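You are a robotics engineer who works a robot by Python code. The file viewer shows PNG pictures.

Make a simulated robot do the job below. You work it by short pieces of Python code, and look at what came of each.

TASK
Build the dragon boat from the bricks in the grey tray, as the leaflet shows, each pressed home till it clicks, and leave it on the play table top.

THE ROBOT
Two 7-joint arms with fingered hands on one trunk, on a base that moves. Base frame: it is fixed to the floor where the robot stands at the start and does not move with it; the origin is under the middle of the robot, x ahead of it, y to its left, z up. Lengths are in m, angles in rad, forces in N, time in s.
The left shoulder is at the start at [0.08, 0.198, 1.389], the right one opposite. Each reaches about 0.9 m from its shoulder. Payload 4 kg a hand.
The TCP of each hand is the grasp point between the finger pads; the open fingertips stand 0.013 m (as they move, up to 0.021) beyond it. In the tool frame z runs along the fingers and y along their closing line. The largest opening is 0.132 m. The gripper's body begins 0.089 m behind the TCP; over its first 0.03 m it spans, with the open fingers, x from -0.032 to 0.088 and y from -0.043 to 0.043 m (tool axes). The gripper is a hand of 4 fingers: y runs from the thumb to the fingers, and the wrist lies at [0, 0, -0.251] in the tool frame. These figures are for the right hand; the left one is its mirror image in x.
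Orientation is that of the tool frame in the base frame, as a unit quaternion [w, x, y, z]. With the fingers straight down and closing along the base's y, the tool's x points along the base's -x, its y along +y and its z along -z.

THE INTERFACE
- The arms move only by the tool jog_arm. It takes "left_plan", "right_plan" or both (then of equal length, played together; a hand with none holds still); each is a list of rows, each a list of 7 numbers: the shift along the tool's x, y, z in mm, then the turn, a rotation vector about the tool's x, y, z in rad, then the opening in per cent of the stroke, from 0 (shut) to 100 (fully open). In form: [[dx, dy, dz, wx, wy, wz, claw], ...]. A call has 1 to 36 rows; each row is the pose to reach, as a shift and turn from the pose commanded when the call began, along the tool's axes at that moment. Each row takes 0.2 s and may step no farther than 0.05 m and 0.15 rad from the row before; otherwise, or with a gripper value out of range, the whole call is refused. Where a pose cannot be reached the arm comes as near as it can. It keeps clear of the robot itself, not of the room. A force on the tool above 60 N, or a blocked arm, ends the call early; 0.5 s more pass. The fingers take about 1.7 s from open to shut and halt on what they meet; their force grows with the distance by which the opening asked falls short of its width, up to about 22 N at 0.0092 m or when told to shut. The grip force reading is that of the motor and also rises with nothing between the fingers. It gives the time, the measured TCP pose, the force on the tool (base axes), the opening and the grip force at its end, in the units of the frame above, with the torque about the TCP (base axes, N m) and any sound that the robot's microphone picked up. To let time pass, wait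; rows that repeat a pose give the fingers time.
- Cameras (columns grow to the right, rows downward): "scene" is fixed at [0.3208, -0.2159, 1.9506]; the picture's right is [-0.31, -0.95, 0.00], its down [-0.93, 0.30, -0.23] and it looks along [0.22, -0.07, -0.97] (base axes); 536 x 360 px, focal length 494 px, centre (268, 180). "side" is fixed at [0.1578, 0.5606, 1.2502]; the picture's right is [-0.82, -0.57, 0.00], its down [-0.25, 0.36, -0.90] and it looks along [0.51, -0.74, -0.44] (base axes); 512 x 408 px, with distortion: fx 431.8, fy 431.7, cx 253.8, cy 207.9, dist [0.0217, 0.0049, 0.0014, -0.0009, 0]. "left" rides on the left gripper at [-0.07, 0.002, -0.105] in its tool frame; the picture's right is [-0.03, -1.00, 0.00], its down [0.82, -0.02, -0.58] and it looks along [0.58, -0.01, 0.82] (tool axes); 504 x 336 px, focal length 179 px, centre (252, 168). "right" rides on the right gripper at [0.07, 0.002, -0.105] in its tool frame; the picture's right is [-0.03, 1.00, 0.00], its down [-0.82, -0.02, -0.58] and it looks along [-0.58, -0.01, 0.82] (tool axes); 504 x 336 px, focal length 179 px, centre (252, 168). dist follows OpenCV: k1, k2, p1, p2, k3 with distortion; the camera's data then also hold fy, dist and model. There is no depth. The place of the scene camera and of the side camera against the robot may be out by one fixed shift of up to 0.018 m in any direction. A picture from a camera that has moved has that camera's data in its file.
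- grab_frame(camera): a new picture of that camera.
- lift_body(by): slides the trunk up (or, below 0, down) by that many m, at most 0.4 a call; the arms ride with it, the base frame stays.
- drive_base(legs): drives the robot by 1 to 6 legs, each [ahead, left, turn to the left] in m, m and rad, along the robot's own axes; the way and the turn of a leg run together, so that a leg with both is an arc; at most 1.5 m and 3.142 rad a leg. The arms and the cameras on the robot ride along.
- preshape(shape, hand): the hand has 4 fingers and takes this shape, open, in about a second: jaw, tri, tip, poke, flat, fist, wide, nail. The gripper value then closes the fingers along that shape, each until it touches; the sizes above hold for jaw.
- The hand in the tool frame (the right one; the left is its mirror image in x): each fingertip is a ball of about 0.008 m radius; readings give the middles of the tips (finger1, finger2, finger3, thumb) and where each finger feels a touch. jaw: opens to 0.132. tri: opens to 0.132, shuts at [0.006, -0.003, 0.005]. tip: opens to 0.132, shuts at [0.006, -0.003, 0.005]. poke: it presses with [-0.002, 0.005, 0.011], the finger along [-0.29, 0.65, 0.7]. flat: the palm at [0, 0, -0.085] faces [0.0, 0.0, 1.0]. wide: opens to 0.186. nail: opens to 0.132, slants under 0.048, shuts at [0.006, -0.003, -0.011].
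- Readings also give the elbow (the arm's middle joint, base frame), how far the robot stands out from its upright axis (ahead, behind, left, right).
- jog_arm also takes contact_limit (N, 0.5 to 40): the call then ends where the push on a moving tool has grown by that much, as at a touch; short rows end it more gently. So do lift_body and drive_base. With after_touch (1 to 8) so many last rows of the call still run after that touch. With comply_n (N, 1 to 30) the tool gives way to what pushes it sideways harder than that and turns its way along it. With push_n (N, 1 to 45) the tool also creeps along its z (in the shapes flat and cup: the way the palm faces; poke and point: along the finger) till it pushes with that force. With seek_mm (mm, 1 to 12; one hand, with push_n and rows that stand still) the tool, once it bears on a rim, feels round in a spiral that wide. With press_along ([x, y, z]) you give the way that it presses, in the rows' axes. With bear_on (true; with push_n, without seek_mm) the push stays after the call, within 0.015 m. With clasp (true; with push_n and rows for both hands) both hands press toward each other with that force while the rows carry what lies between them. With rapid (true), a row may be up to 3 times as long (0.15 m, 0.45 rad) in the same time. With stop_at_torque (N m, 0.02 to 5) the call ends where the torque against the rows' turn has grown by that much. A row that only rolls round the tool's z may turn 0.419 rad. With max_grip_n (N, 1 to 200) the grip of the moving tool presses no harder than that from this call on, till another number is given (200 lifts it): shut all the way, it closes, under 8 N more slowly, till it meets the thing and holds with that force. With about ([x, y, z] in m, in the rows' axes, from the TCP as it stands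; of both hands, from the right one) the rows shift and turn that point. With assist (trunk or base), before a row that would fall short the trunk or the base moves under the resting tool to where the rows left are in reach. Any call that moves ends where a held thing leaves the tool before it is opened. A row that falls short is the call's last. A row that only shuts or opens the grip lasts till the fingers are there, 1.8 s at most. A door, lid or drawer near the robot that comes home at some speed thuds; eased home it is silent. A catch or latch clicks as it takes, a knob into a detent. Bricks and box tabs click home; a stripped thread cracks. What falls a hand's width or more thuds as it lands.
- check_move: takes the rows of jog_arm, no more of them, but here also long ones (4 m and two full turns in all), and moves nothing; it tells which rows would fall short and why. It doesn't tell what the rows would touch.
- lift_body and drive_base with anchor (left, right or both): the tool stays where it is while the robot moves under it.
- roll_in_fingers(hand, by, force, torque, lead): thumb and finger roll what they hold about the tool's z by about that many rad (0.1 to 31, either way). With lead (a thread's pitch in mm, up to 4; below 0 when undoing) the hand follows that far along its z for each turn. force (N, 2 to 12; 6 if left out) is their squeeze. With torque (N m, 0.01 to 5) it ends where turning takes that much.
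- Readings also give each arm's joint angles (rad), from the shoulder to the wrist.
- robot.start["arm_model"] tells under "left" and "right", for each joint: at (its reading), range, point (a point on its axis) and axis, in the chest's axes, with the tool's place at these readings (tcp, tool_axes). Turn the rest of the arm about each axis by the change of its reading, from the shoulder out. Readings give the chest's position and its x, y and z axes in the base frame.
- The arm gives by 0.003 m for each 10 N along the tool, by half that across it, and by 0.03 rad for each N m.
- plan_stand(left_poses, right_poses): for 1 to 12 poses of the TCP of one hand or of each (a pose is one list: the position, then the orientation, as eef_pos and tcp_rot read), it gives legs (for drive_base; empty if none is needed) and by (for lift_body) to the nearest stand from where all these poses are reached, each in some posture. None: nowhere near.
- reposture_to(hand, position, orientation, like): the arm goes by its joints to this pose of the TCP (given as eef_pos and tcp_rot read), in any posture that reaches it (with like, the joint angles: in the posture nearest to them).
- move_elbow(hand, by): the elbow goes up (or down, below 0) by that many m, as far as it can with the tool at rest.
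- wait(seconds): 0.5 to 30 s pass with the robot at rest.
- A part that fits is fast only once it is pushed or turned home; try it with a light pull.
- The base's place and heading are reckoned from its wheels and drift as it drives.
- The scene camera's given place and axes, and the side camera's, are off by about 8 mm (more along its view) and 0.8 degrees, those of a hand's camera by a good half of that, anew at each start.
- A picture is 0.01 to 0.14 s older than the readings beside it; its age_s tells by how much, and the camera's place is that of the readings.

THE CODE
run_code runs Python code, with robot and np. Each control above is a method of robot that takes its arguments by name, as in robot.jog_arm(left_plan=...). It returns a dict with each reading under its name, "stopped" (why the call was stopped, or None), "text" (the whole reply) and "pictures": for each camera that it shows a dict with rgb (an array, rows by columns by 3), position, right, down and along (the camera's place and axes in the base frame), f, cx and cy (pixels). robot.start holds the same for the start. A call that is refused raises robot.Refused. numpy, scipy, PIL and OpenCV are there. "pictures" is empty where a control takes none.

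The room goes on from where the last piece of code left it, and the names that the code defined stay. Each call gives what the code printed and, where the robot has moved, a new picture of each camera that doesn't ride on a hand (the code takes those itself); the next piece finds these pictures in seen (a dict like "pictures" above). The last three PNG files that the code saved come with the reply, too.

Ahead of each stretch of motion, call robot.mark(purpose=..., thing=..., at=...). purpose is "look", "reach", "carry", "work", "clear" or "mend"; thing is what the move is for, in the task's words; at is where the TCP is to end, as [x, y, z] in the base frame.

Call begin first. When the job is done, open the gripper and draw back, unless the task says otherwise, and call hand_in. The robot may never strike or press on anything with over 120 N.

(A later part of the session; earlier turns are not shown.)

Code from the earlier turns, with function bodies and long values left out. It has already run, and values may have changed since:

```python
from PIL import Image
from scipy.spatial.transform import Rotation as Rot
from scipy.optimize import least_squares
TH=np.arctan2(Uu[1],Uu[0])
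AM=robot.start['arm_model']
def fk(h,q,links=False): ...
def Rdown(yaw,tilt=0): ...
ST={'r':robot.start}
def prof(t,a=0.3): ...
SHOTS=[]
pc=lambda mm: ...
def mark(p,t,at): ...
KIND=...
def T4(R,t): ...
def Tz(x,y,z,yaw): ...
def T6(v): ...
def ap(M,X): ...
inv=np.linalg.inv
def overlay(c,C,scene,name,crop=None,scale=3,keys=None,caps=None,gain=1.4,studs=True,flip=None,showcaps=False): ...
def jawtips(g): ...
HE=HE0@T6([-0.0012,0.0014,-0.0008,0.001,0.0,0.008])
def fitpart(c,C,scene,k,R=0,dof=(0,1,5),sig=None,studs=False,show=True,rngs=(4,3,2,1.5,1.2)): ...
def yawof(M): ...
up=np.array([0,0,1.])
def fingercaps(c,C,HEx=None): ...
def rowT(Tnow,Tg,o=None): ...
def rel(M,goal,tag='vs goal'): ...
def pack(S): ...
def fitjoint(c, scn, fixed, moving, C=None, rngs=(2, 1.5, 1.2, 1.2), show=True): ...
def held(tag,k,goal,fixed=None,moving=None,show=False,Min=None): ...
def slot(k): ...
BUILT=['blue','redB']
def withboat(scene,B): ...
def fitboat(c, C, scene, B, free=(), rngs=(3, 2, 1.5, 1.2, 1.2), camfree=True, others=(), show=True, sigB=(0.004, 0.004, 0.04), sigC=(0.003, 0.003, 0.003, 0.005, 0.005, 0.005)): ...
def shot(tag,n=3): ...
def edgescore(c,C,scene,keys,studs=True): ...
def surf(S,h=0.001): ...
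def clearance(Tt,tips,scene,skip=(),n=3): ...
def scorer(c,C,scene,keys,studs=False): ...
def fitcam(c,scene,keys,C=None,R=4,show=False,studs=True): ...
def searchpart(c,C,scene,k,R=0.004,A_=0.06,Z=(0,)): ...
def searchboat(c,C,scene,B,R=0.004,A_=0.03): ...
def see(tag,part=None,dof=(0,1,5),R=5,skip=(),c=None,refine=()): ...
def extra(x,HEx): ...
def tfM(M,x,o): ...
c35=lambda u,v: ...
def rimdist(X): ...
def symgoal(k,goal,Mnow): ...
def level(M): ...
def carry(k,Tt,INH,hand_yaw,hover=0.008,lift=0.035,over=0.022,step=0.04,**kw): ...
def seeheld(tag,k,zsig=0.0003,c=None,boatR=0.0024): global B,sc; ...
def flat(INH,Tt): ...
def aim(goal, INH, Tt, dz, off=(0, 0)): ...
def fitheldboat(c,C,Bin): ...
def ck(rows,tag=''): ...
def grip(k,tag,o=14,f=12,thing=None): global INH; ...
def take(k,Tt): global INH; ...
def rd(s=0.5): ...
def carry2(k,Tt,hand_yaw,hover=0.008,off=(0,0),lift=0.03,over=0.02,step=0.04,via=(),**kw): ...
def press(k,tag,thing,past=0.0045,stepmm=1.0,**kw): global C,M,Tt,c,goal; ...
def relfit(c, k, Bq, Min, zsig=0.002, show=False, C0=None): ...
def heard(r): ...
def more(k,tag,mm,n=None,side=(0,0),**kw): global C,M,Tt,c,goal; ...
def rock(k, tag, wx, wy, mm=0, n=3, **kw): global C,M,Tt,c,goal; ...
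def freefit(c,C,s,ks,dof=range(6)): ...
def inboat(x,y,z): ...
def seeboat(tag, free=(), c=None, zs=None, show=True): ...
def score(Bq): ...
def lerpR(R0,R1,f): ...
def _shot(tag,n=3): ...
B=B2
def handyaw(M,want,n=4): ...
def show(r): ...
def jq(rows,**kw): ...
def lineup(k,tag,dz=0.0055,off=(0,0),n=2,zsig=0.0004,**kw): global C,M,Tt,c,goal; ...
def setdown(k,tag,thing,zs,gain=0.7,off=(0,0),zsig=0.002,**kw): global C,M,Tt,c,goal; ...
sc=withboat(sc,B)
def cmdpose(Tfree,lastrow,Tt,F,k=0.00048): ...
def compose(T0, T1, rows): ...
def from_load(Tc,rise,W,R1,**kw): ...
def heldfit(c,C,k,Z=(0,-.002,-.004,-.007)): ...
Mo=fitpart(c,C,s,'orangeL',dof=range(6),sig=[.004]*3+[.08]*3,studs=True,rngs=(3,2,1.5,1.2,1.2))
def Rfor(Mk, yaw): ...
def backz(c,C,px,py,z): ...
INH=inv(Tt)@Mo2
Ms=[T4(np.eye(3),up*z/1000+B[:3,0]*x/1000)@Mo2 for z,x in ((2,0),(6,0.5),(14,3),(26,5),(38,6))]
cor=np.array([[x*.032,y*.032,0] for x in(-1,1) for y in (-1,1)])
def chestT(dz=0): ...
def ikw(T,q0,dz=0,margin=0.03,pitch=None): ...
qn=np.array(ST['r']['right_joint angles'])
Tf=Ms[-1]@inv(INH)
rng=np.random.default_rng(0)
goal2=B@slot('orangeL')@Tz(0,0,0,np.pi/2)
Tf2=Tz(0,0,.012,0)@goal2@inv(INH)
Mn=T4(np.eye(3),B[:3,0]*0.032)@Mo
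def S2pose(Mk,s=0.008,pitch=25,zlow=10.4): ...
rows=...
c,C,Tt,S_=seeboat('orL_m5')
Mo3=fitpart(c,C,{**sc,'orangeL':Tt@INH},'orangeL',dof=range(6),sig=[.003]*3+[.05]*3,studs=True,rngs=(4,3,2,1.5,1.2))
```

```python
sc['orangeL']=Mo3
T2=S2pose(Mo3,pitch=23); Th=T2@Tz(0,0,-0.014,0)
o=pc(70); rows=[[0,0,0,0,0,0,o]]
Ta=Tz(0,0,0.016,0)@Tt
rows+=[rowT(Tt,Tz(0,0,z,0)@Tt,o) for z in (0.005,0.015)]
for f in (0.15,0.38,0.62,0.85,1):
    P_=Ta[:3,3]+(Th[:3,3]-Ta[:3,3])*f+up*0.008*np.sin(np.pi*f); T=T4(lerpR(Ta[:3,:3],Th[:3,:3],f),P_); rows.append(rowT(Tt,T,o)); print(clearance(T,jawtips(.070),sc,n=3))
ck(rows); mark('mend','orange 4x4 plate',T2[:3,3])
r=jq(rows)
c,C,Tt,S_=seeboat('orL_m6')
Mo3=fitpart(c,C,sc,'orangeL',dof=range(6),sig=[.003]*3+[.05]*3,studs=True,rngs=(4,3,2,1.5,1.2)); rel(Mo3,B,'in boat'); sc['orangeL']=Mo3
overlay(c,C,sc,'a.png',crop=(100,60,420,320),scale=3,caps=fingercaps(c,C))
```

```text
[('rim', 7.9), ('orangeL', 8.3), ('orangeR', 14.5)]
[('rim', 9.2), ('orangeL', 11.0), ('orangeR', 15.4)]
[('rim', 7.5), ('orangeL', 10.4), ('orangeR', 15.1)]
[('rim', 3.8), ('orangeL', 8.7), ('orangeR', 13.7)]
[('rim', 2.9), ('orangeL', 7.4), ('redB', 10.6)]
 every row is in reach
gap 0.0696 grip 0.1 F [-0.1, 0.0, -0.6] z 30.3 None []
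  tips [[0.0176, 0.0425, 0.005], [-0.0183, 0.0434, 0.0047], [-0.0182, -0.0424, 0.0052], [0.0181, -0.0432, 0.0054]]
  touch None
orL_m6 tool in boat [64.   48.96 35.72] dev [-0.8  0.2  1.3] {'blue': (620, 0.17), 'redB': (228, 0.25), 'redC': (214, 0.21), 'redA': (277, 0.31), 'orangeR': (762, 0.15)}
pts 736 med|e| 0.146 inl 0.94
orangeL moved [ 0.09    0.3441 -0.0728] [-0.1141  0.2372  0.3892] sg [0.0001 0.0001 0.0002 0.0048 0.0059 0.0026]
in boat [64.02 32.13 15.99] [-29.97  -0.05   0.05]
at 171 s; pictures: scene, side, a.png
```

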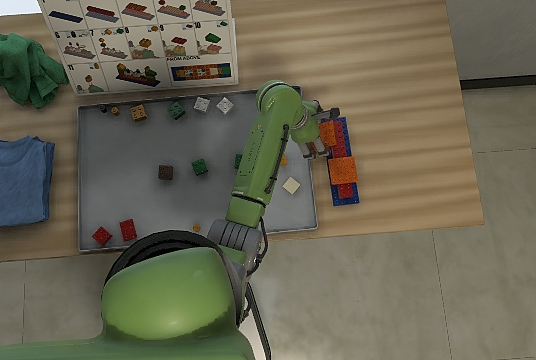

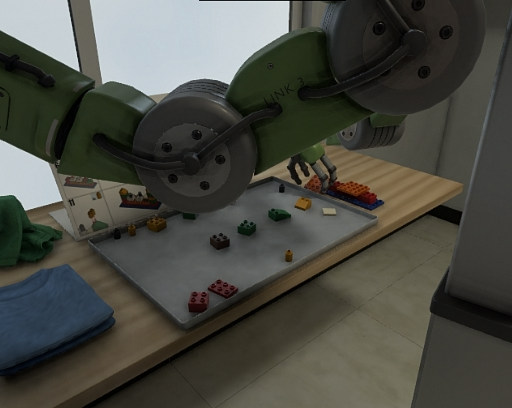

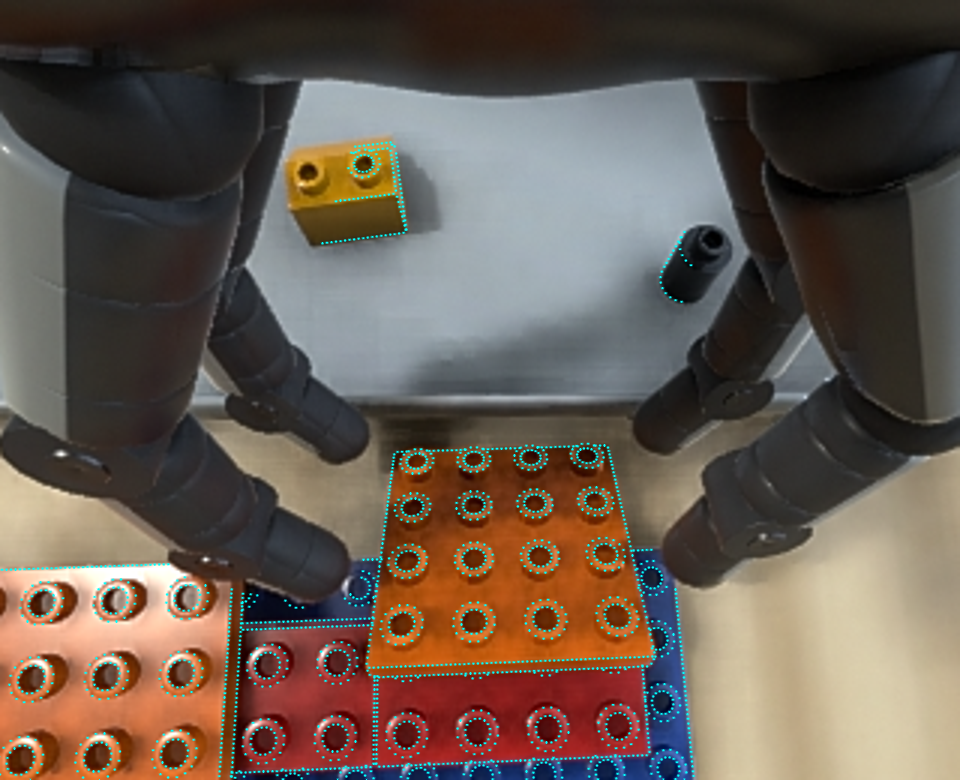

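```python
T2=S2pose(Mo3,s=0.007,pitch=23,zlow=10.2); print(np.round(ap(inv(Mo3)@T2,[[.018,0,.005],[-.018,0,.005]])*1000,1).tolist(),clearance(T2,jawtips(.070),sc,n=4))
r1=np.array(rowT(Tt,T2,pc(70))); rows=[list(r1[:6]*f)+[r1[6]] for f in (.25,.55,.8,.93,1)]
r=jq(rows,contact_limit=2.5)
if not r['stopped']: r=jq([[0,0,0,0,0,0,pc(44)]],max_grip_n=8)
c,C,Tt,S_=seeboat('orL_m7')
Mo4=fitpart(c,C,sc,'orangeL',dof=range(6),sig=[.003]*3+[.05]*3,studs=True,rngs=(4,3,2,1.5,1.2)); rel(Mo4,B,'in boat')
print('pivots in plate',np.round(ap(inv(Mo4)@Tt,[[.018,0,.005],[-.018,0,.005]])*1000,1).tolist())
overlay(c,C,{**sc,'orangeL':Mo4},'a.png',crop=(100,60,420,320),scale=3,caps=fingercaps(c,C))
```

```text
[[-0.0, -10.7, 3.4], [-0.0, 25.0, 7.7]] [('redB', 0.3), ('rim', 1.9), ('orangeL', 2.8), ('blue', 4.9)]
gap 0.0696 grip 0.1 F [1.0, 0.6, 1.1] z 17.7 None []
  tips [[0.0176, 0.0425, 0.005], [-0.0183, 0.0434, 0.0047], [-0.0182, -0.0424, 0.0052], [0.0181, -0.0432, 0.0054]]
  touch [None, [-0.023, 0.0437, 0.0132], None, None]
gap 0.0583 grip 8.5 F [-1.0, 1.5, 2.9] z 17.9 None []
  tips [[0.0179, 0.0383, 0.0048], [-0.0181, 0.0374, 0.005], [-0.0193, -0.0366, 0.005], [0.0179, -0.037, 0.0047]]
  touch [[0.018, 0.0325, 0.0052], [-0.0183, 0.032, 0.008], [-0.0184, -0.0313, 0.0077], [0.019, -0.0308, 0.0044]]
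orL_m7 tool in boat [63.75 44.02 22.1 ] dev [-0.4 -0.3  0.4] {'blue': (562, 0.16), 'redB': (246, 0.28), 'redC': (174, 0.25), 'redA': (296, 0.24), 'orangeR': (792, 0.16)}
pts 728 med|e| 0.131 inl 0.93
orangeL moved [-0.7628 -0.2256  0.4444] [-0.8892 -0.12    0.2798] sg [0.0001 0.0001 0.0002 0.004  0.0052 0.0026]
in boat [63.25 32.15 16.49] [-30.86  -0.1    0.36]
pivots in plate [[0.4, -9.8, 3.4], [0.7, 25.8, 8.5]]
at 173 s; pictures: scene, side, a.png
```

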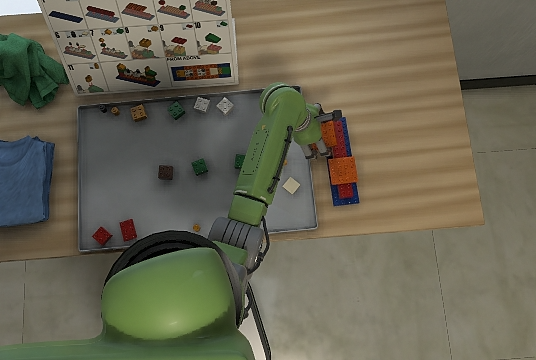

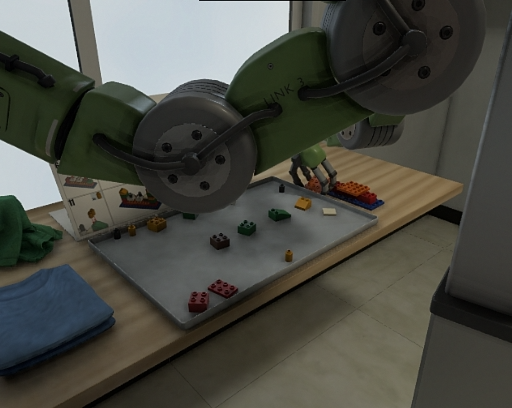

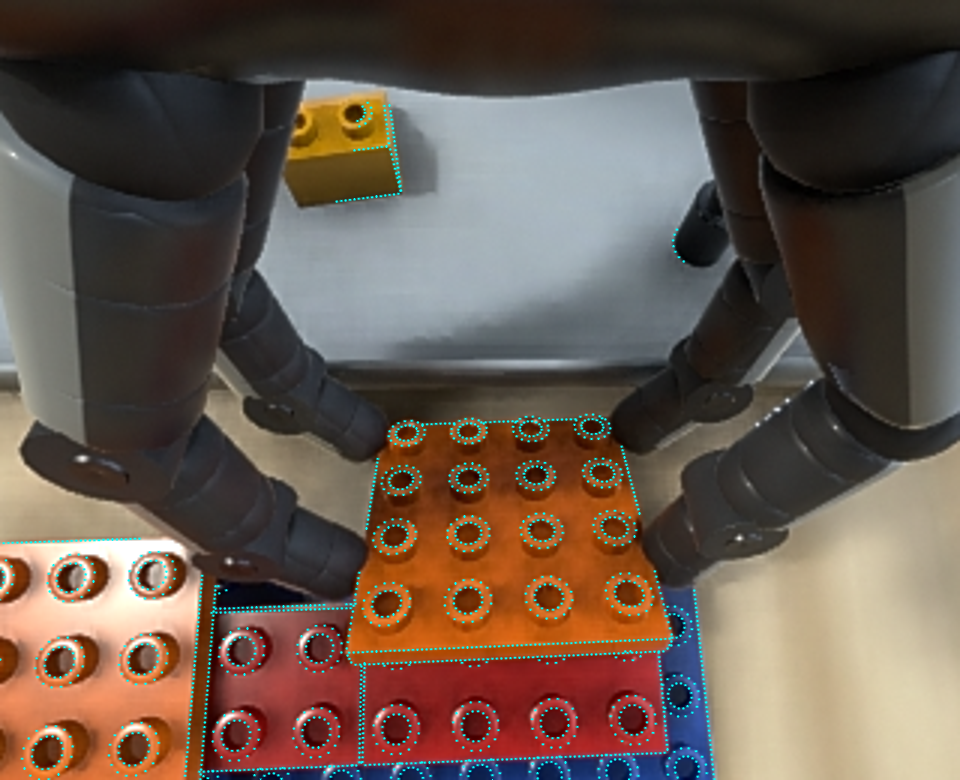

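```python
INH=inv(Tt)@Mo4; del sc['orangeL']
goal=B@slot('orangeL')@Tz(0,0,0,-np.pi/2)
Ms=[T4(np.eye(3),up*z/1000+B[:3,1]*y/1000)@Mo4 for z,y in ((2.5,0.3),(8,1),(18,1),(30,0))]
M1=Ms[-1]; M2=T4(np.eye(3),up*0.020+B[:3,0]*0.005)@goal
for f in prof(np.arange(1,15)/14,0.2):
    P_=M1[:3,3]+(M2[:3,3]-M1[:3,3])*f+up*0.012*np.sin(np.pi*f**0.6); Ms.append(T4(lerpR(M1[:3,:3],M2[:3,:3],f),P_))
for z,x in ((16,4),(12.5,3)): Ms.append(T4(np.eye(3),up*z/1000+B[:3,0]*x/1000)@goal)
rows=[rowT(Tt,m@inv(INH)) for m in Ms]
print([(round(ap(inv(B)@m,cor)[:,2].min()*1000),clearance(m@inv(INH),ST['r']['right_fingertips'],sc,n=1)[0][1]) for m in Ms])
t=robot.check_move(right_plan=[list(map(float,x)) for x in rows])['text']; print(t[:300])
if 'every row is in reach' in t:
    mark('carry','orange 4x4 plate',(goal@inv(INH))[:3,3])
    r=jq(rows); print(r['right_joint angles'])
    c=shot('orL_c2'); C,Tt,M,goal=relfit(c,'orangeL',B,INH)
    overlay(c,C,{**sc,'orangeL':M},'a.png',crop=(150,60,370,290),scale=4,caps=fingercaps(c,C))
```

```text
[(3, 1.1), (8, 3.3), (18, 8.4), (30, 18.4), (34, 22.3), (38, 25.1), (41, 26.5), (42, 25.7), (44, 24.9), (44, 24.2), (45, 23.5), (45, 22.9), (45, 22.5), (45, 21.6), (45, 21.9), (45, 23.2), (46, 23.3), (46, 22.8), (42, 20.4), (38, 18.6)]
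every row is in reach
right fingertips at the last pose, as now bent (base frame): [[0.616, -0.446, 0.801], [0.65, -0.455, 0.806], [0.635, -0.526, 0.806], [0.6, -0.52, 0.801]]
gap 0.0546 grip 8.2 F [0.4, 0.5, 2.2] z 44.7 None []
  tips [[0.0179, 0.0383, 0.0048], [-0.0177, 0.0297, 0.0041], [-0.0175, -0.0287, 0.0045], [0.0181, -0.0375, 0.0052]]
  touch [[0.0184, 0.032, 0.0048], [-0.0157, 0.0287, 0.0129], [-0.0158, -0.0284, 0.0129], [0.0191, -0.0316, 0.006]]
[0.972, 0.12, 0.326, 1.222, 2.627, 1.904, 0.195]
orL_c2 tool in boat [43.18 -0.95 48.34] dev [ 0.9  0.  -0.1] {'blue': (46, 0.14), 'redB': (49, 0.33), 'redA': (61, 0.22), 'orangeR': (507, 0.13), 'orangeL': (459, 0.46)}
   slip [1.11 1.59 0.63] [ 0.58 -0.27 -0.35]
   vs goal [ 1.53  5.46 12.47] [ 0.55 -0.41 -0.3 ]
at 178 s; pictures: scene, side, a.png
```

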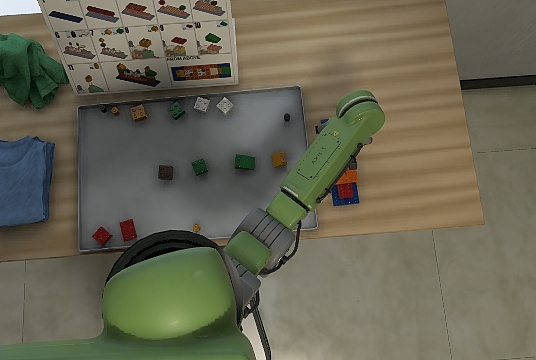

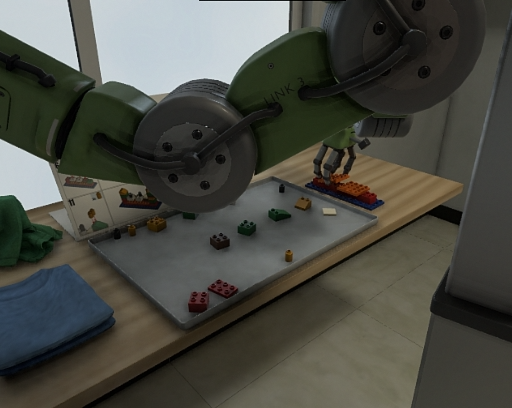

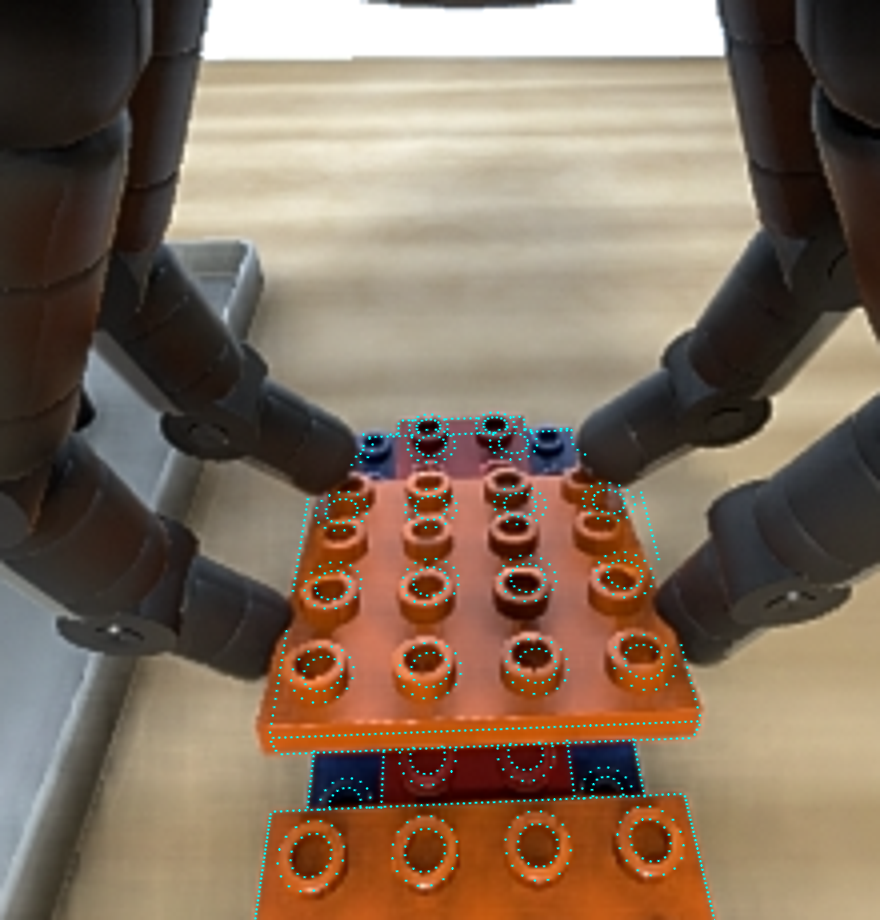

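```python
def hingefit(c,C,k,piv,angs,zs=(0,)):
    Tt=C@inv(HE); M0=Tt@INH; s={**sc,k:M0}; f=scorer(c,C,s,[k],studs=True); best=(-1,M0)
    Pv=Tt@Tz(*piv,0)
    for a in angs:
        for dx in np.arange(-.002,.0021,.001):
            for dz in np.arange(-.002,.0021,.001):
                for dy in (-.001,0,.001):
                    M2=Pv@T6([dx,dy,dz,0,a,0])@inv(Pv)@M0; sc_=f(M0@inv(M2)@C)
                    if sc_>best[0]: best=(sc_,M2,a)
    print('angle',np.degrees(best[2]))
    return fitpart(c,C,{**sc,k:best[1]},k,dof=range(6),sig=[.003]*3+[.05]*3,studs=True,rngs=(3,2,1.5,1.2,1.2))
M=hingefit(c,C,'orangeL',(.018,0,.005),np.arange(-.4,.41,.03)); rel(M,goal)
print(np.round(ap(inv(B)@M,cor)*1000,1)); print('pivots in plate',np.round(ap(inv(M)@Tt,[[.018,0,.005],[-.018,0,.005]])*1000,1).tolist())
overlay(c,C,{**sc,'orangeL':M},'a.png',crop=(180,90,330,220),scale=7,caps=fingercaps(c,C))
```

```text
angle 13.178029288008965
pts 674 med|e| 0.175 inl 0.93
orangeL moved [ 0.1178 -0.4431  0.4033] [-0.5026 -0.0324 -0.2093] sg [0.0001 0.0002 0.0002 0.0036 0.0042 0.0032]
vs goal [0.53 2.63 9.2 ] [-13.71  -0.09  -0.15]
[[  3.6  31.6  42.3]
 [ 65.8  31.4  27.2]
 [  3.5 -32.4  42.4]
 [ 65.6 -32.6  27.3]]
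pivots in plate [[0.3, -9.8, 3.9], [0.5, 23.7, 17.2]]
at 178 s; pictures: a.png
```

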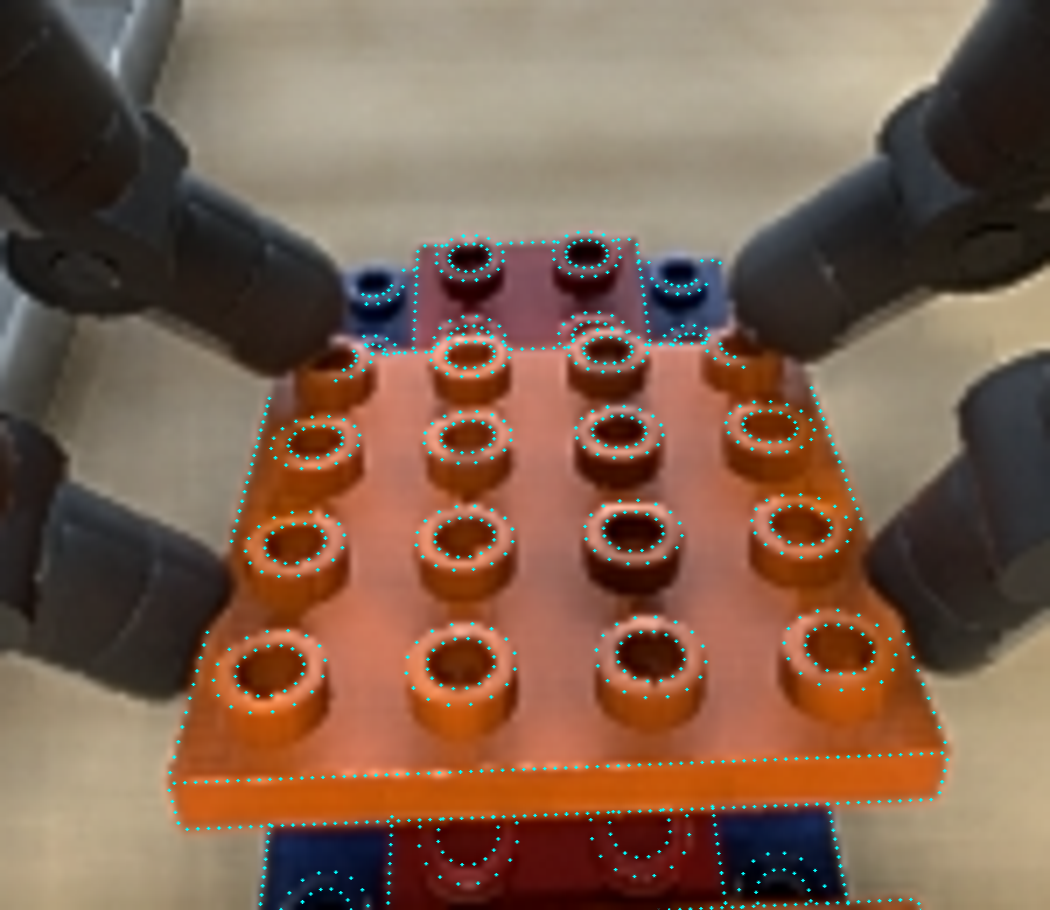

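```python
INH=inv(Tt)@M
M2=T4(np.eye(3),up*0.0085+B[:3,0]*0.0022)@goal
Ms=[T4(lerpR(M[:3,:3],M2[:3,:3],f),M[:3,3]+(M2[:3,3]-M[:3,3])*f+up*z/1000) for f,z in ((.1,1.5),(.35,2),(.65,1.5),(.9,.5),(1,0))]
rows=[rowT(Tt,m@inv(INH)) for m in Ms]
print([(round(ap(inv(B)@m,cor)[:,2].min()*1000,1),clearance(m@inv(INH),ST['r']['right_fingertips'],sc,n=1)[0]) for m in Ms])
extra=[rowT(Tt,Tz(0,0,-0.008,0)@M2@inv(INH))]
t=robot.check_move(right_plan=[list(map(float,x)) for x in rows+extra])['text']; print(t[:300])
qn=np.array(ST['r']['right_joint angles']); print(ikw(M2@inv(INH),qn,pitch=qn[1:4].sum()))
if 'every row is in reach' in t:
    r=jq(rows); print(r['right_joint angles'])
    c=shot('orL_c3'); C,Tt,M,goal=relfit(c,'orangeL',B,INH)
    overlay(c,C,{**sc,'orangeL':M},'a.png',crop=(150,60,370,290),scale=4,caps=fingercaps(c,C))
```

```text
[(np.float64(29.3), ('redA', 16.5)), (np.float64(31.6), ('redA', 17.8)), (np.float64(33.1), ('redB', 18.2)), (np.float64(33.9), ('redB', 17.1)), (np.float64(34.1), ('redB', 16.7))]
right hand would fall short: row 6 (row 6: joint 5 at its end (1 is at the shoulder); short by 0.008 m and 0.017 rad; another posture of the arm reaches the last pose; with assist the robot looks for a place from which the rows are in reach)
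right fingertips at the last pose, as now bent (base frame
(array([ 1.056 ,  0.2665, -0.2113,  1.6632,  2.8323,  1.7935,  0.1687]), np.float64(0.03928964051023112))
at 178 s; pictures: scene, side
```

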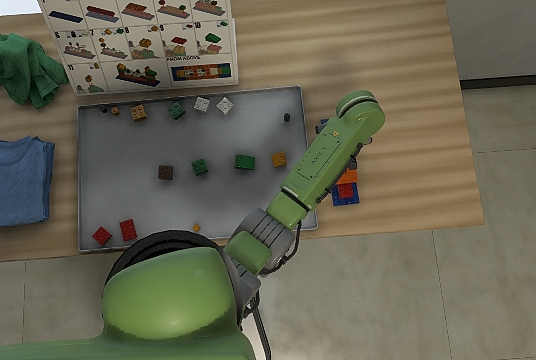

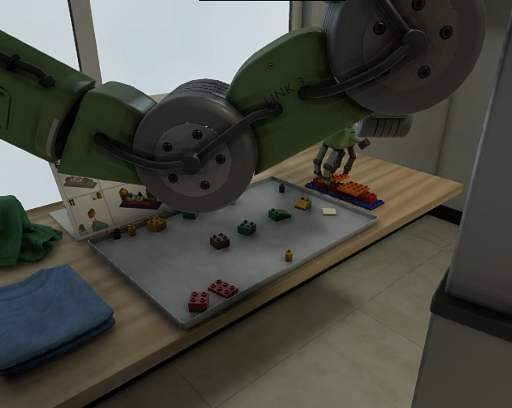

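```python
Tf=Tz(0,0,-0.008,0)@M2@inv(INH)
for dz in (0,-.02,-.04,-.06):
    for pit in (1.6,1.7,1.8,1.9,2.0):
        q,e=ikw(Tf,qn,dz=dz,pitch=pit,margin=-0.2); print(dz,pit,np.round(q,2),round(e,4))
```

```text
0 1.6 [ 1.08 -0.11  0.55  1.16  2.95  1.63  0.18] 0.0
0 1.7 [ 1.08  0.25 -0.21  1.64  2.9   1.73  0.16] 0.0006
0 1.8 [ 1.08  0.25 -0.21  1.64  2.9   1.73  0.16] 0.0043
0 1.9 [ 1.07  0.25 -0.21  1.64  2.89  1.73  0.17] 0.0079
0 2.0 [ 1.07  0.25 -0.21  1.65  2.89  1.74  0.17] 0.0115
-0.02 1.6 [ 1.08 -0.22  0.81  1.01  2.95  1.63  0.18] 0.0
-0.02 1.7 [ 1.08 -0.03  0.37  1.36  2.89  1.75  0.16] 0.0
-0.02 1.8 [ 1.08  0.26 -0.21  1.7   2.86  1.82  0.14] 0.0019
-0.02 1.9 [ 1.08  0.26 -0.21  1.71  2.86  1.82  0.15] 0.0055
-0.02 2.0 [ 1.07  0.26 -0.21  1.71  2.85  1.82  0.15] 0.009
-0.04 1.6 [ 1.08 -0.31  1.02  0.88  2.95  1.63  0.18] 0.0
-0.04 1.7 [ 1.08 -0.17  0.69  1.18  2.89  1.75  0.16] 0.0
-0.04 1.8 [1.08 0.11 0.08 1.6  2.83 1.88 0.13] 0.0
-0.04 1.9 [ 1.08  0.26 -0.21  1.76  2.82  1.9   0.12] 0.0031
-0.04 2.0 [ 1.07  0.26 -0.21  1.77  2.81  1.9   0.12] 0.0067
-0.06 1.6 [ 1.08 -0.37  1.2   0.77  2.95  1.63  0.18] 0.0
-0.06 1.7 [ 1.08 -0.27  0.92  1.05  2.89  1.75  0.16] 0.0
-0.06 1.8 [ 1.08 -0.09  0.53  1.37  2.83  1.88  0.13] 0.0
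-0.06 1.9 [ 1.08  0.27 -0.21  1.82  2.77  1.99  0.09] 0.0009
-0.06 2.0 [ 1.08  0.27 -0.21  1.82  2.77  1.99  0.1 ] 0.0044
at 178 s; pictures: none, as the robot has not moved
```

```python
Ms=[T4(lerpR(M[:3,:3],M2[:3,:3],f),M[:3,3]+(M2[:3,3]-M[:3,3])*f+up*z/1000+B[:3,0]*x/1000) for f,z,x in ((.1,1.5,0),(.35,3,.3),(.6,4,1))]
r=jq([rowT(Tt,m@inv(INH)) for m in Ms])
r=robot.lift_body(by=-0.06,anchor='right'); ST['r']=r; show(r); print(r['right_joint angles'],r['chest position'])
c=shot('orL_c3'); C,Tt,M,goal=relfit(c,'orangeL',B,INH)
overlay(c,C,{**sc,'orangeL':M},'a.png',crop=(150,60,370,290),scale=4,caps=fingercaps(c,C))
```

```text
gap 0.0546 grip 8.3 F [0.0, -0.1, -0.6] z 48.3 None []
  tips [[0.0179, 0.0383, 0.0048], [-0.0177, 0.0297, 0.0041], [-0.0175, -0.0287, 0.0045], [0.0181, -0.0375, 0.0052]]
  touch [[0.0183, 0.0321, 0.0047], [-0.016, 0.029, 0.0134], [-0.0162, -0.0276, 0.0131], [0.0192, -0.0317, 0.0054]]
gap 0.0546 grip 8.2 F [-0.1, -0.1, -0.5] z 48.8 None []
  tips [[0.0179, 0.0383, 0.0048], [-0.0177, 0.0297, 0.0041], [-0.0175, -0.0287, 0.0045], [0.0181, -0.0375, 0.0052]]
  touch [[0.0179, 0.0321, 0.0046], [-0.0164, 0.0288, 0.013], [-0.016, -0.0278, 0.0127], [0.0186, -0.0315, 0.0052]]
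[1.038, 0.026, 0.389, 1.443, 2.665, 2.053, 0.089] [0.2714, 0.0781, 1.3103]
orL_c3 tool in boat [41.29 -1.25 53.1 ] dev [ 0.8 -1.   0.5] {'blue': (66, 0.22), 'redB': (54, 0.27), 'redA': (54, 0.29), 'orangeR': (514, 0.11), 'orangeL': (666, 0.17)}
   slip [-0.02 -0.01  0.02] [0.14 0.06 0.06]
   vs goal [ 0.73  2.73 12.9 ] [-5.42  0.3  -0.08]
at 180 s; pictures: scene, side, a.png
```

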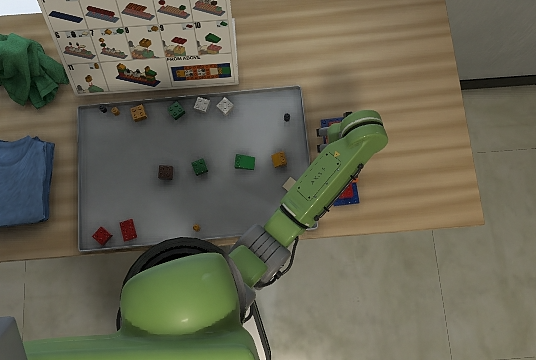

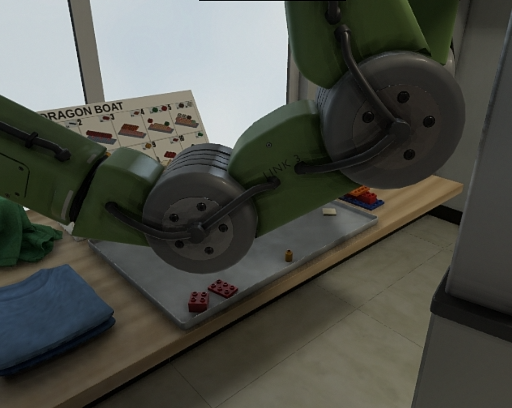

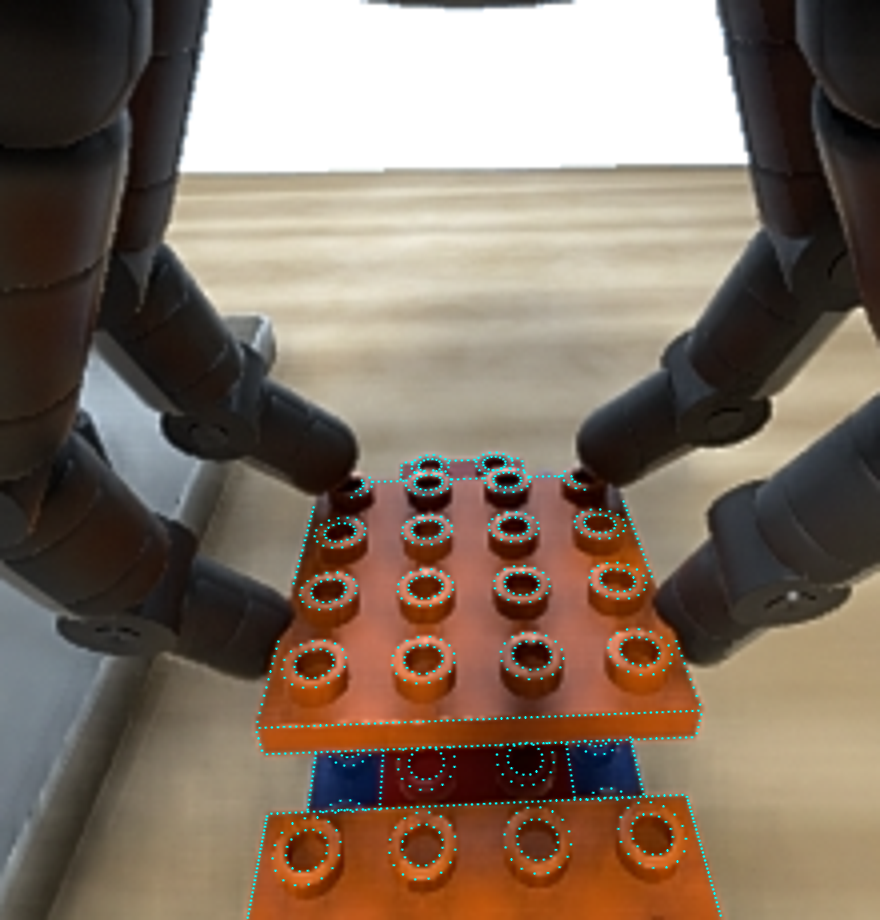

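```python
def fullaim(k,tag,dz,off=(0,0),n=3,zsig=0.0006,**kw):
    global c,C,Tt,M,goal
    Tg=goal@Tz(off[0],off[1],dz,0)@inv(INH); r1=np.array(rowT(Tt,Tg)); print('move',np.round(r1[:6],3))
    rows=[list(r1[:6]*f)+[r1[6]] for f in prof(np.arange(1,n+1)/n,0.3)]
    r=jq(rows,**kw); print(r['right_joint angles']); c=shot(tag); C,Tt,M,goal=relfit(c,k,B,INH,zsig=zsig); rel(Tt@INH,goal,'   INH vs goal')
INH=inv(Tt)@M
fullaim('orangeL','orL_l',0.0068,off=(0,0.0004),n=4)
```

```text
move [ 5.143  0.755  4.286  0.004 -0.095 -0.003]
gap 0.0546 grip 7.6 F [0.0, -0.1, -0.1] z 42.6 None []
  tips [[0.0179, 0.0383, 0.0048], [-0.0177, 0.0297, 0.0041], [-0.0175, -0.0287, 0.0045], [0.0181, -0.0375, 0.0052]]
  touch [[0.0179, 0.032, 0.0053], [-0.0152, 0.0286, 0.0128], [-0.0164, -0.0279, 0.0135], [0.0192, -0.0317, 0.0047]]
[1.082, -0.024, 0.361, 1.503, 2.798, 1.936, 0.105]
orL_l tool in boat [37.85 -0.4  47.02] dev [ 0.8 -1.4  0.6] {'blue': (6, 0.1), 'redB': (2, 0.07), 'redA': (71, 0.2), 'orangeR': (590, 0.12), 'orangeL': (673, 0.17)}
   slip [ 0.    0.11 -0.06] [ 0.07 -0.    0.05]
   vs goal [0.01 0.8  6.21] [ 0.01 -0.2  -0.  ]
   INH vs goal [0.01 0.69 6.27] [-0.06 -0.2  -0.05]
at 181 s; pictures: scene, side
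```

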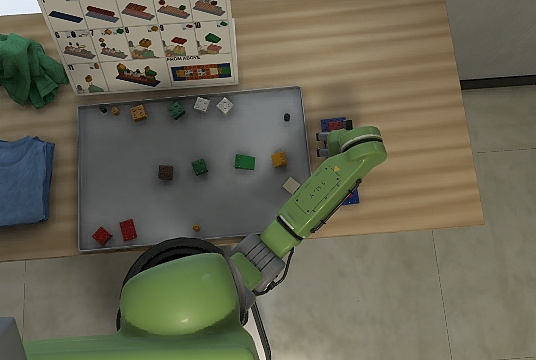

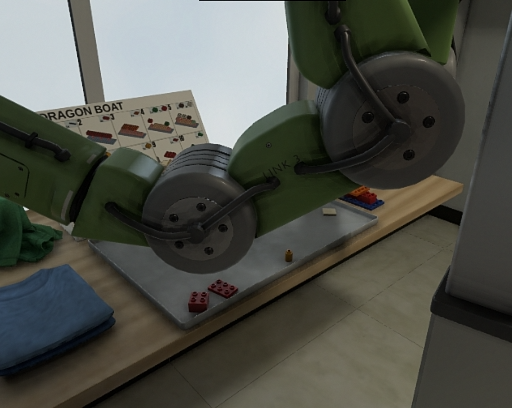

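```python
INH=inv(Tt)@M
r=setdown('orangeL','orL_p','orange 4x4 plate',(5.4,4.6,3.6,2.5,1.2,0,-1.2),gain=1.0)
```

```text
gap 0.0546 grip 7.8 F [0.1, -0.1, 6.9] z 38.9 None []
  tips [[0.0179, 0.0383, 0.0048], [-0.0177, 0.0297, 0.0041], [-0.0175, -0.0287, 0.0045], [0.0181, -0.0375, 0.0052]]
  touch [[0.0174, 0.032, 0.005], [-0.015, 0.0287, 0.0123], [-0.0164, -0.0281, 0.0115], [0.0193, -0.0317, 0.0046]]
orL_p tool in boat [37.18 -0.36 43.66] dev [ 0.8 -0.6  1.1] {'redA': (82, 0.24), 'orangeR': (605, 0.13), 'orangeL': (603, 0.19)}
   slip [-0.04 -0.04  0.46] [-0.42  0.01 -0.06]
   vs goal [-0.02  0.13  3.3 ] [-0.26 -0.36  0.01]
at 183 s; pictures: scene, side
```

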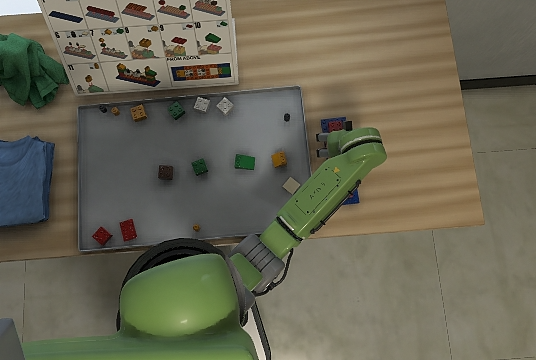

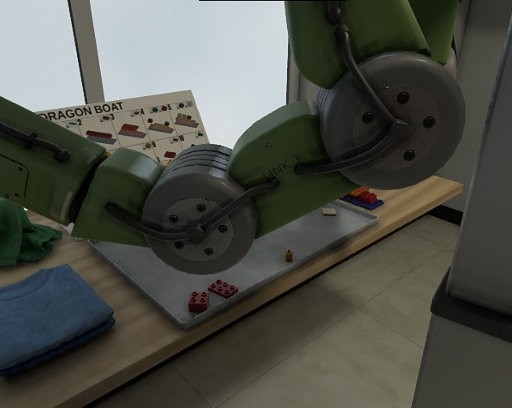

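```python
mark('work','orange 4x4 plate',inboat(32,0,50))
R0=Tt[:3,:3]; Rb=Rdown(yawof(B)); tb=(inv(B)@Tt)[:3,3]*1000; sag=4.0
P=[(tb[0],tb[1],tb[2]+3.0,44,0),(tb[0],tb[1],tb[2]+3.0,72,0),(tb[0]-1,0,50+sag,72,.15),(35,0,57+sag,72,.5),(33,0,60+sag,66,.85),(32,0,60+sag,56,1),(32,0,60+sag,42,1)]
rows=[rowT(Tt,T4(lerpR(R0,Rb,f),inboat(x,y,z)),pc(o)) for x,y,z,o,f in P]
r=jq(rows,max_grip_n=12)
TIPS={42:r['right_fingertips']}
for g in (34,27,20,12,0):
    r=jq([[0,0,0,0,0,0,pc(g)]]); TIPS[g]=r['right_fingertips']; shot('tipshape%d'%g,1)
c,C,Tt,S_=seeboat('orL_t',['orangeL'],zs=(0.003,0.0045))
ims=[overlay(x,C,{},None,(150,60,370,230),2) for x in SHOTS[-6:-1]]
Image.fromarray(np.vstack([np.hstack(ims[:3]),np.hstack(ims[3:]+[ims[-1]*0])])).save('a.png')
```

```text
gap 0.0394 grip 0.1 F [0.0, -0.2, -0.2] z 56.4 None []
  tips [[0.0186, 0.0256, 0.0055], [-0.0177, 0.0257, 0.0061], [-0.0182, -0.026, 0.0053], [0.019, -0.028, 0.0056]]
  touch None
gap 0.0332 grip 0.1 F [0.0, -0.2, -0.1] z 56.4 None []
  tips [[0.0177, 0.0239, 0.005], [-0.0179, 0.0239, 0.0044], [-0.0181, -0.0247, 0.0045], [0.0194, -0.0244, 0.0055]]
  touch None
gap 0.0266 grip 0.0 F [-0.1, -0.7, 0.2] z 56.4 None []
  tips [[0.0183, 0.0213, 0.0051], [-0.0177, 0.0217, 0.0046], [-0.0187, -0.0222, 0.0046], [0.0192, -0.021, 0.0048]]
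  touch None
gap 0.0187 grip 0.0 F [-0.3, 0.9, 0.8] z 56.4 None []
  tips [[0.0184, 0.0122, 0.0044], [-0.0173, 0.0136, 0.0038], [-0.0178, -0.0147, 0.0032], [0.0189, -0.0144, 0.0036]]
  touch None
gap 0.011 grip 0.1 F [1.0, -0.5, 0.6] z 56.4 None []
  tips [[0.0181, 0.0107, 0.0038], [-0.0172, 0.011, 0.0039], [-0.0184, -0.0116, 0.0034], [0.019, -0.0131, 0.0053]]
  touch None
gap 0.0 grip 11.3 F [0.5, -0.7, -0.5] z 56.4 None []
  tips [[0.0179, 0.0065, 0.0047], [-0.018, 0.0057, 0.005], [-0.0178, -0.0066, 0.0046], [0.0188, -0.0045, 0.0049]]
  touch None
orL_t tool in boat [31.36 -0.11 60.51] dev [ 0.4 -0.2  0. ] {'blue': (2, 0.51), 'redA': (42, 0.33), 'orangeR': (599, 0.13), 'orangeL': (250, 0.13)}
   orangeL vs slot [-0.06  0.03  3.76] [-0.12  0.03 -0.04]
at 191 s; pictures: scene, side, a.png
```

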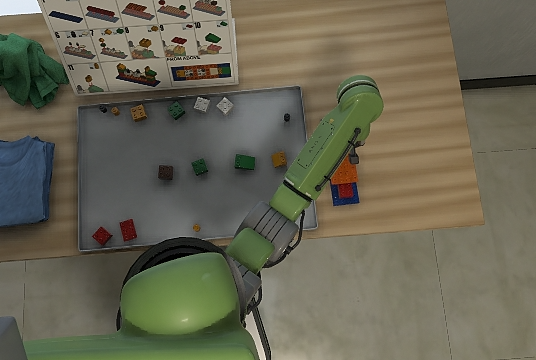

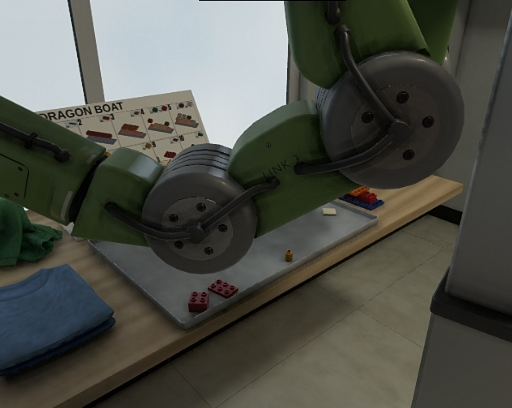

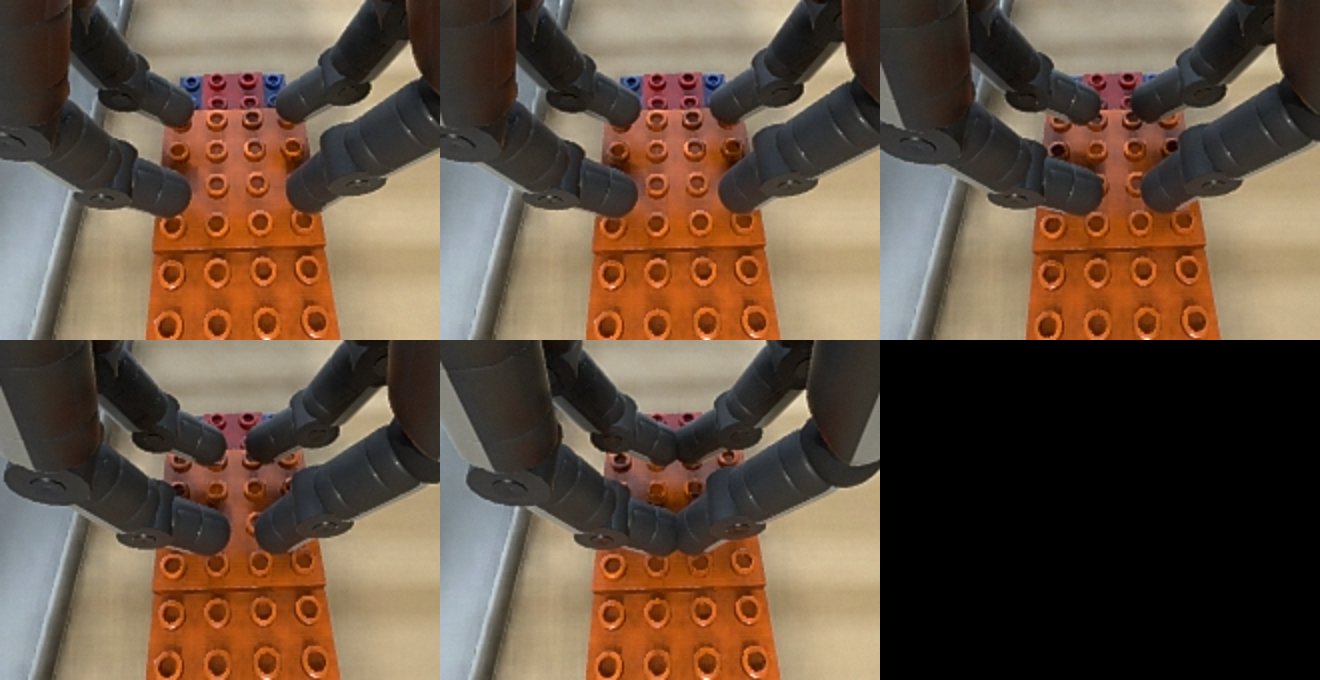

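```python
print(r['right_shape']); Tfree=Tt.copy()
r=jq([[-0.5,0,4,0,0,0,0],[0,0.5,5,0,0,0,0],[0.8,1.2,5,0,0,0,0],[1.5,1.8,5,0,0,0,0]]+[[1.8,2.2,5,0,0,0,0]]*5,push_n=35)
c,C,Tt,S_=seeboat('orL_t2',['orangeL'],zs=(0,0.0015,0.003))
```

```text
tip
gap 0.0 grip 11.8 F [-2.2, -0.3, 33.7] z 44.8 None ['heard: click']
  tips [[0.0182, 0.0064, 0.0048], [-0.0177, 0.0044, 0.0051], [-0.0178, -0.0066, 0.0046], [0.0188, -0.005, 0.0039]]
  touch None
orL_t2 tool in boat [31.34  0.66 48.96] dev [-0.  -0.1  0.1] {'blue': (6, 0.17), 'redA': (84, 0.27), 'orangeR': (595, 0.13), 'orangeL': (165, 0.16)}
   orangeL vs slot [-0.07  0.08  0.23] [-0.12 -0.21  0.18]
at 193 s; pictures: scene, side
```

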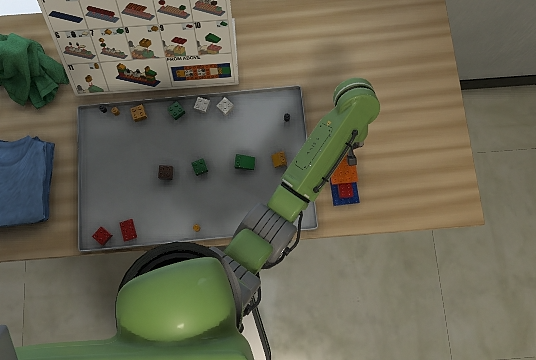

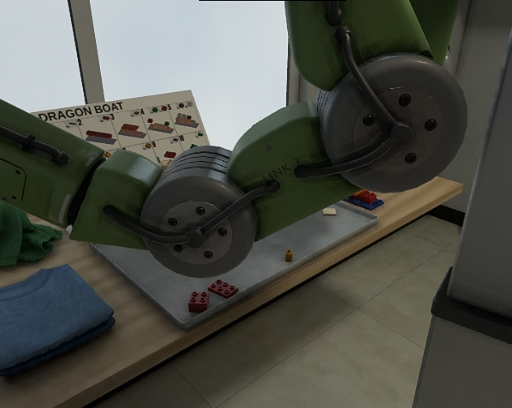

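```python
BUILT.append('orangeL'); sc=withboat(sc,B)
Tc=cmdpose(Tfree,[1.8,2.2,0,0,0,0],Tt,33.7,k=0.00060)
def gripT(Mk,hy,tilt,pair=1,zp=0.0115,off=0.0,offy=0.0):
    R=Rdown(hy,np.radians(tilt)); h=np.array([np.cos(hy),np.sin(hy),0]); s=np.array([-h[1],h[0],0])
    return T4(R,Mk[:3,3]+up*zp+h*off+s*offy-R@np.array([.018*pair,0,.005]))
def tips2(g,gs=None,pair=1):
    y=g/2+.008; ys=y if gs is None else gs/2+.008
    a,b=(y,ys) if pair==1 else (ys,y)
    return [[.018,a,.005],[-.018,b,.005],[-.018,-b,.005],[.018,-a,.005]]
def wristd(T,dz=0):
    S=chestT(dz)@np.array([.0766,-.1968,0,1]); return np.linalg.norm(ap(T,[0,0,-.251])-S[:3])
def options(k,tilt,pair=1,g=.038,zp=.0115,yaws=None,off=0):
    M=sc[k]; qn=np.array(ST['r']['right_joint angles'])
    for want in yaws or (-135,-45,45,135):
        hy=handyaw(M,TH+np.radians(want)) if KIND[k][0]!='round' else TH+np.radians(want)
        T=gripT(M,hy,tilt,pair,zp,off); q,e=ikw(T,qn)
        print(k,'yaw',round(np.degrees(hy-TH)),'open',clearance(T,tips2(g),sc,skip=(k,),n=2),'shut',clearance(T,tips2(.020,0,pair),sc,skip=(k,),n=1),'wrist %.3f'%wristd(T),np.round(q,2),'%.3f'%e)
options('red22',15)
for k,t in (('red22',15),('green2',0),('white1',6),('white2',6),('brown',24)):
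    T=gripT(B@slot(k),yawof(B),t,1,.014); print(k,'wrist %.3f'%wristd(T),[ (np.round(q,2).tolist(),round(e,3)) for q,e in [ikw(T,np.array(ST['r']['right_joint angles']))]])
```

```text
red22 yaw -136 open [('rim', 0.3), ('redplate', 4.1)] shut [('rim', -1.3)] wrist 0.481 [-0.64 -0.06  0.49  1.31  2.04  2.83  2.97] 0.655
red22 yaw -46 open [('rim', -1.5), ('redplate', 2.4)] shut [('rim', 2.9)] wrist 0.454 [-0.92 -0.05  0.21  1.68  1.91  2.48  2.46] 0.000
red22 yaw 44 open [('rim', -3.0), ('redplate', 13.5)] shut [('rim', 0.1)] wrist 0.408 [-0.83 -0.3   0.32  1.82  2.45  1.93  1.2 ] 0.000
red22 yaw 134 open [('rim', -1.2), ('redplate', 18.5)] shut [('rim', -1.3)] wrist 0.438 [-0.65 -0.25  0.47  1.59  2.62  2.22 -0.64] 0.000
red22 wrist 0.440 [([1.24, -0.17, 0.45, 1.6, 2.61, 2.17, -0.17], np.float64(0.0))]
green2 wrist 0.570 [([0.84, 0.41, 0.28, 1.01, 2.42, 2.11, 0.2], np.float64(0.0))]
white1 wrist 0.468 [([1.08, -0.05, 0.48, 1.44, 2.4, 2.28, -0.12], np.float64(0.0))]
white2 wrist 0.496 [([0.99, 0.07, 0.43, 1.34, 2.43, 2.22, 0.0], np.float64(0.0))]
brown wrist 0.486 [([1.05, 0.11, 0.21, 1.54, 2.83, 1.92, 0.15], np.float64(0.0))]
at 193 s; pictures: none, as the robot has not moved
```

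```python
def search(k,tilts,yaws,offs=(0,),offys=(0,),g=.036,pair=1,zp=.0118,top=8):
    M=sc[k]; res=[]
    for want in yaws:
        hy=handyaw(M,TH+np.radians(want)) if KIND[k][0]!='round' else TH+np.radians(want)
        for t in tilts:
            for o in offs:
                for oy in offys:
                    T=gripT(M,hy,t,pair,zp,o,oy); a=clearance(T,tips2(g),sc,skip=(k,),n=1)[0]; b=clearance(T,tips2(.020 if KIND[k][0]!='round' else .006,0,pair),sc,skip=(k,),n=1)[0]
                    res.append((min(a[1],b[1]),round(np.degrees(hy-TH)),t,o,oy,a,b))
    for x in sorted(res,reverse=True)[:top]: print(x)
for y in (-45,45,135): search('red22',(15,19,23),(y,),offs=(-.002,0,.002),offys=(-.001,0,.001),top=4)
search('red22',(15,19),(-45,45,135),top=6)
```

```text
(1.0, -46, 15, 0.002, 0.001, ('rim', 1.0), ('rim', 4.8))
(0.6, -46, 19, 0.002, 0.001, ('rim', 0.6), ('rim', 4.3))
(0.4, -46, 15, 0.002, 0, ('rim', 0.4), ('rim', 4.2))
(0.2, -46, 23, 0.002, 0.001, ('rim', 0.2), ('rim', 3.7))
(-0.8, 44, 15, 0.002, -0.001, ('rim', -0.8), ('rim', 1.7))
(-1.3, 44, 19, 0.002, -0.001, ('rim', -1.3), ('rim', 1.2))
(-1.3, 44, 15, 0.002, 0, ('rim', -1.3), ('rim', 1.2))
(-1.7, 44, 23, 0.002, -0.001, ('rim', -1.7), ('rim', 0.7))
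(1.8, 134, 23, -0.002, -0.001, ('rim', 1.8), ('rim', 3.9))
(1.5, 134, 19, -0.002, -0.001, ('rim', 1.6), ('rim', 1.5))
(1.1, 134, 23, -0.002, 0, ('rim', 1.1), ('rim', 3.8))
(0.9, 134, 19, -0.002, 0, ('rim', 0.9), ('rim', 1.4))
(-0.4, 134, 19, 0, 0, ('rim', -0.4), ('rim', 1.4))
(-0.8, -46, 15, 0, 0, ('rim', -0.8), ('rim', 3.1))
(-1.0, 134, 15, 0, 0, ('rim', -0.6), ('rim', -1.0))
(-1.2, -46, 19, 0, 0, ('rim', -1.2), ('rim', 2.6))
(-2.4, 44, 15, 0, 0, ('rim', -2.4), ('rim', 0.3))
(-2.7, 44, 19, 0, 0, ('rim', -2.7), ('rim', -0.1))
at 193 s; pictures: none, as the robot has not moved
```

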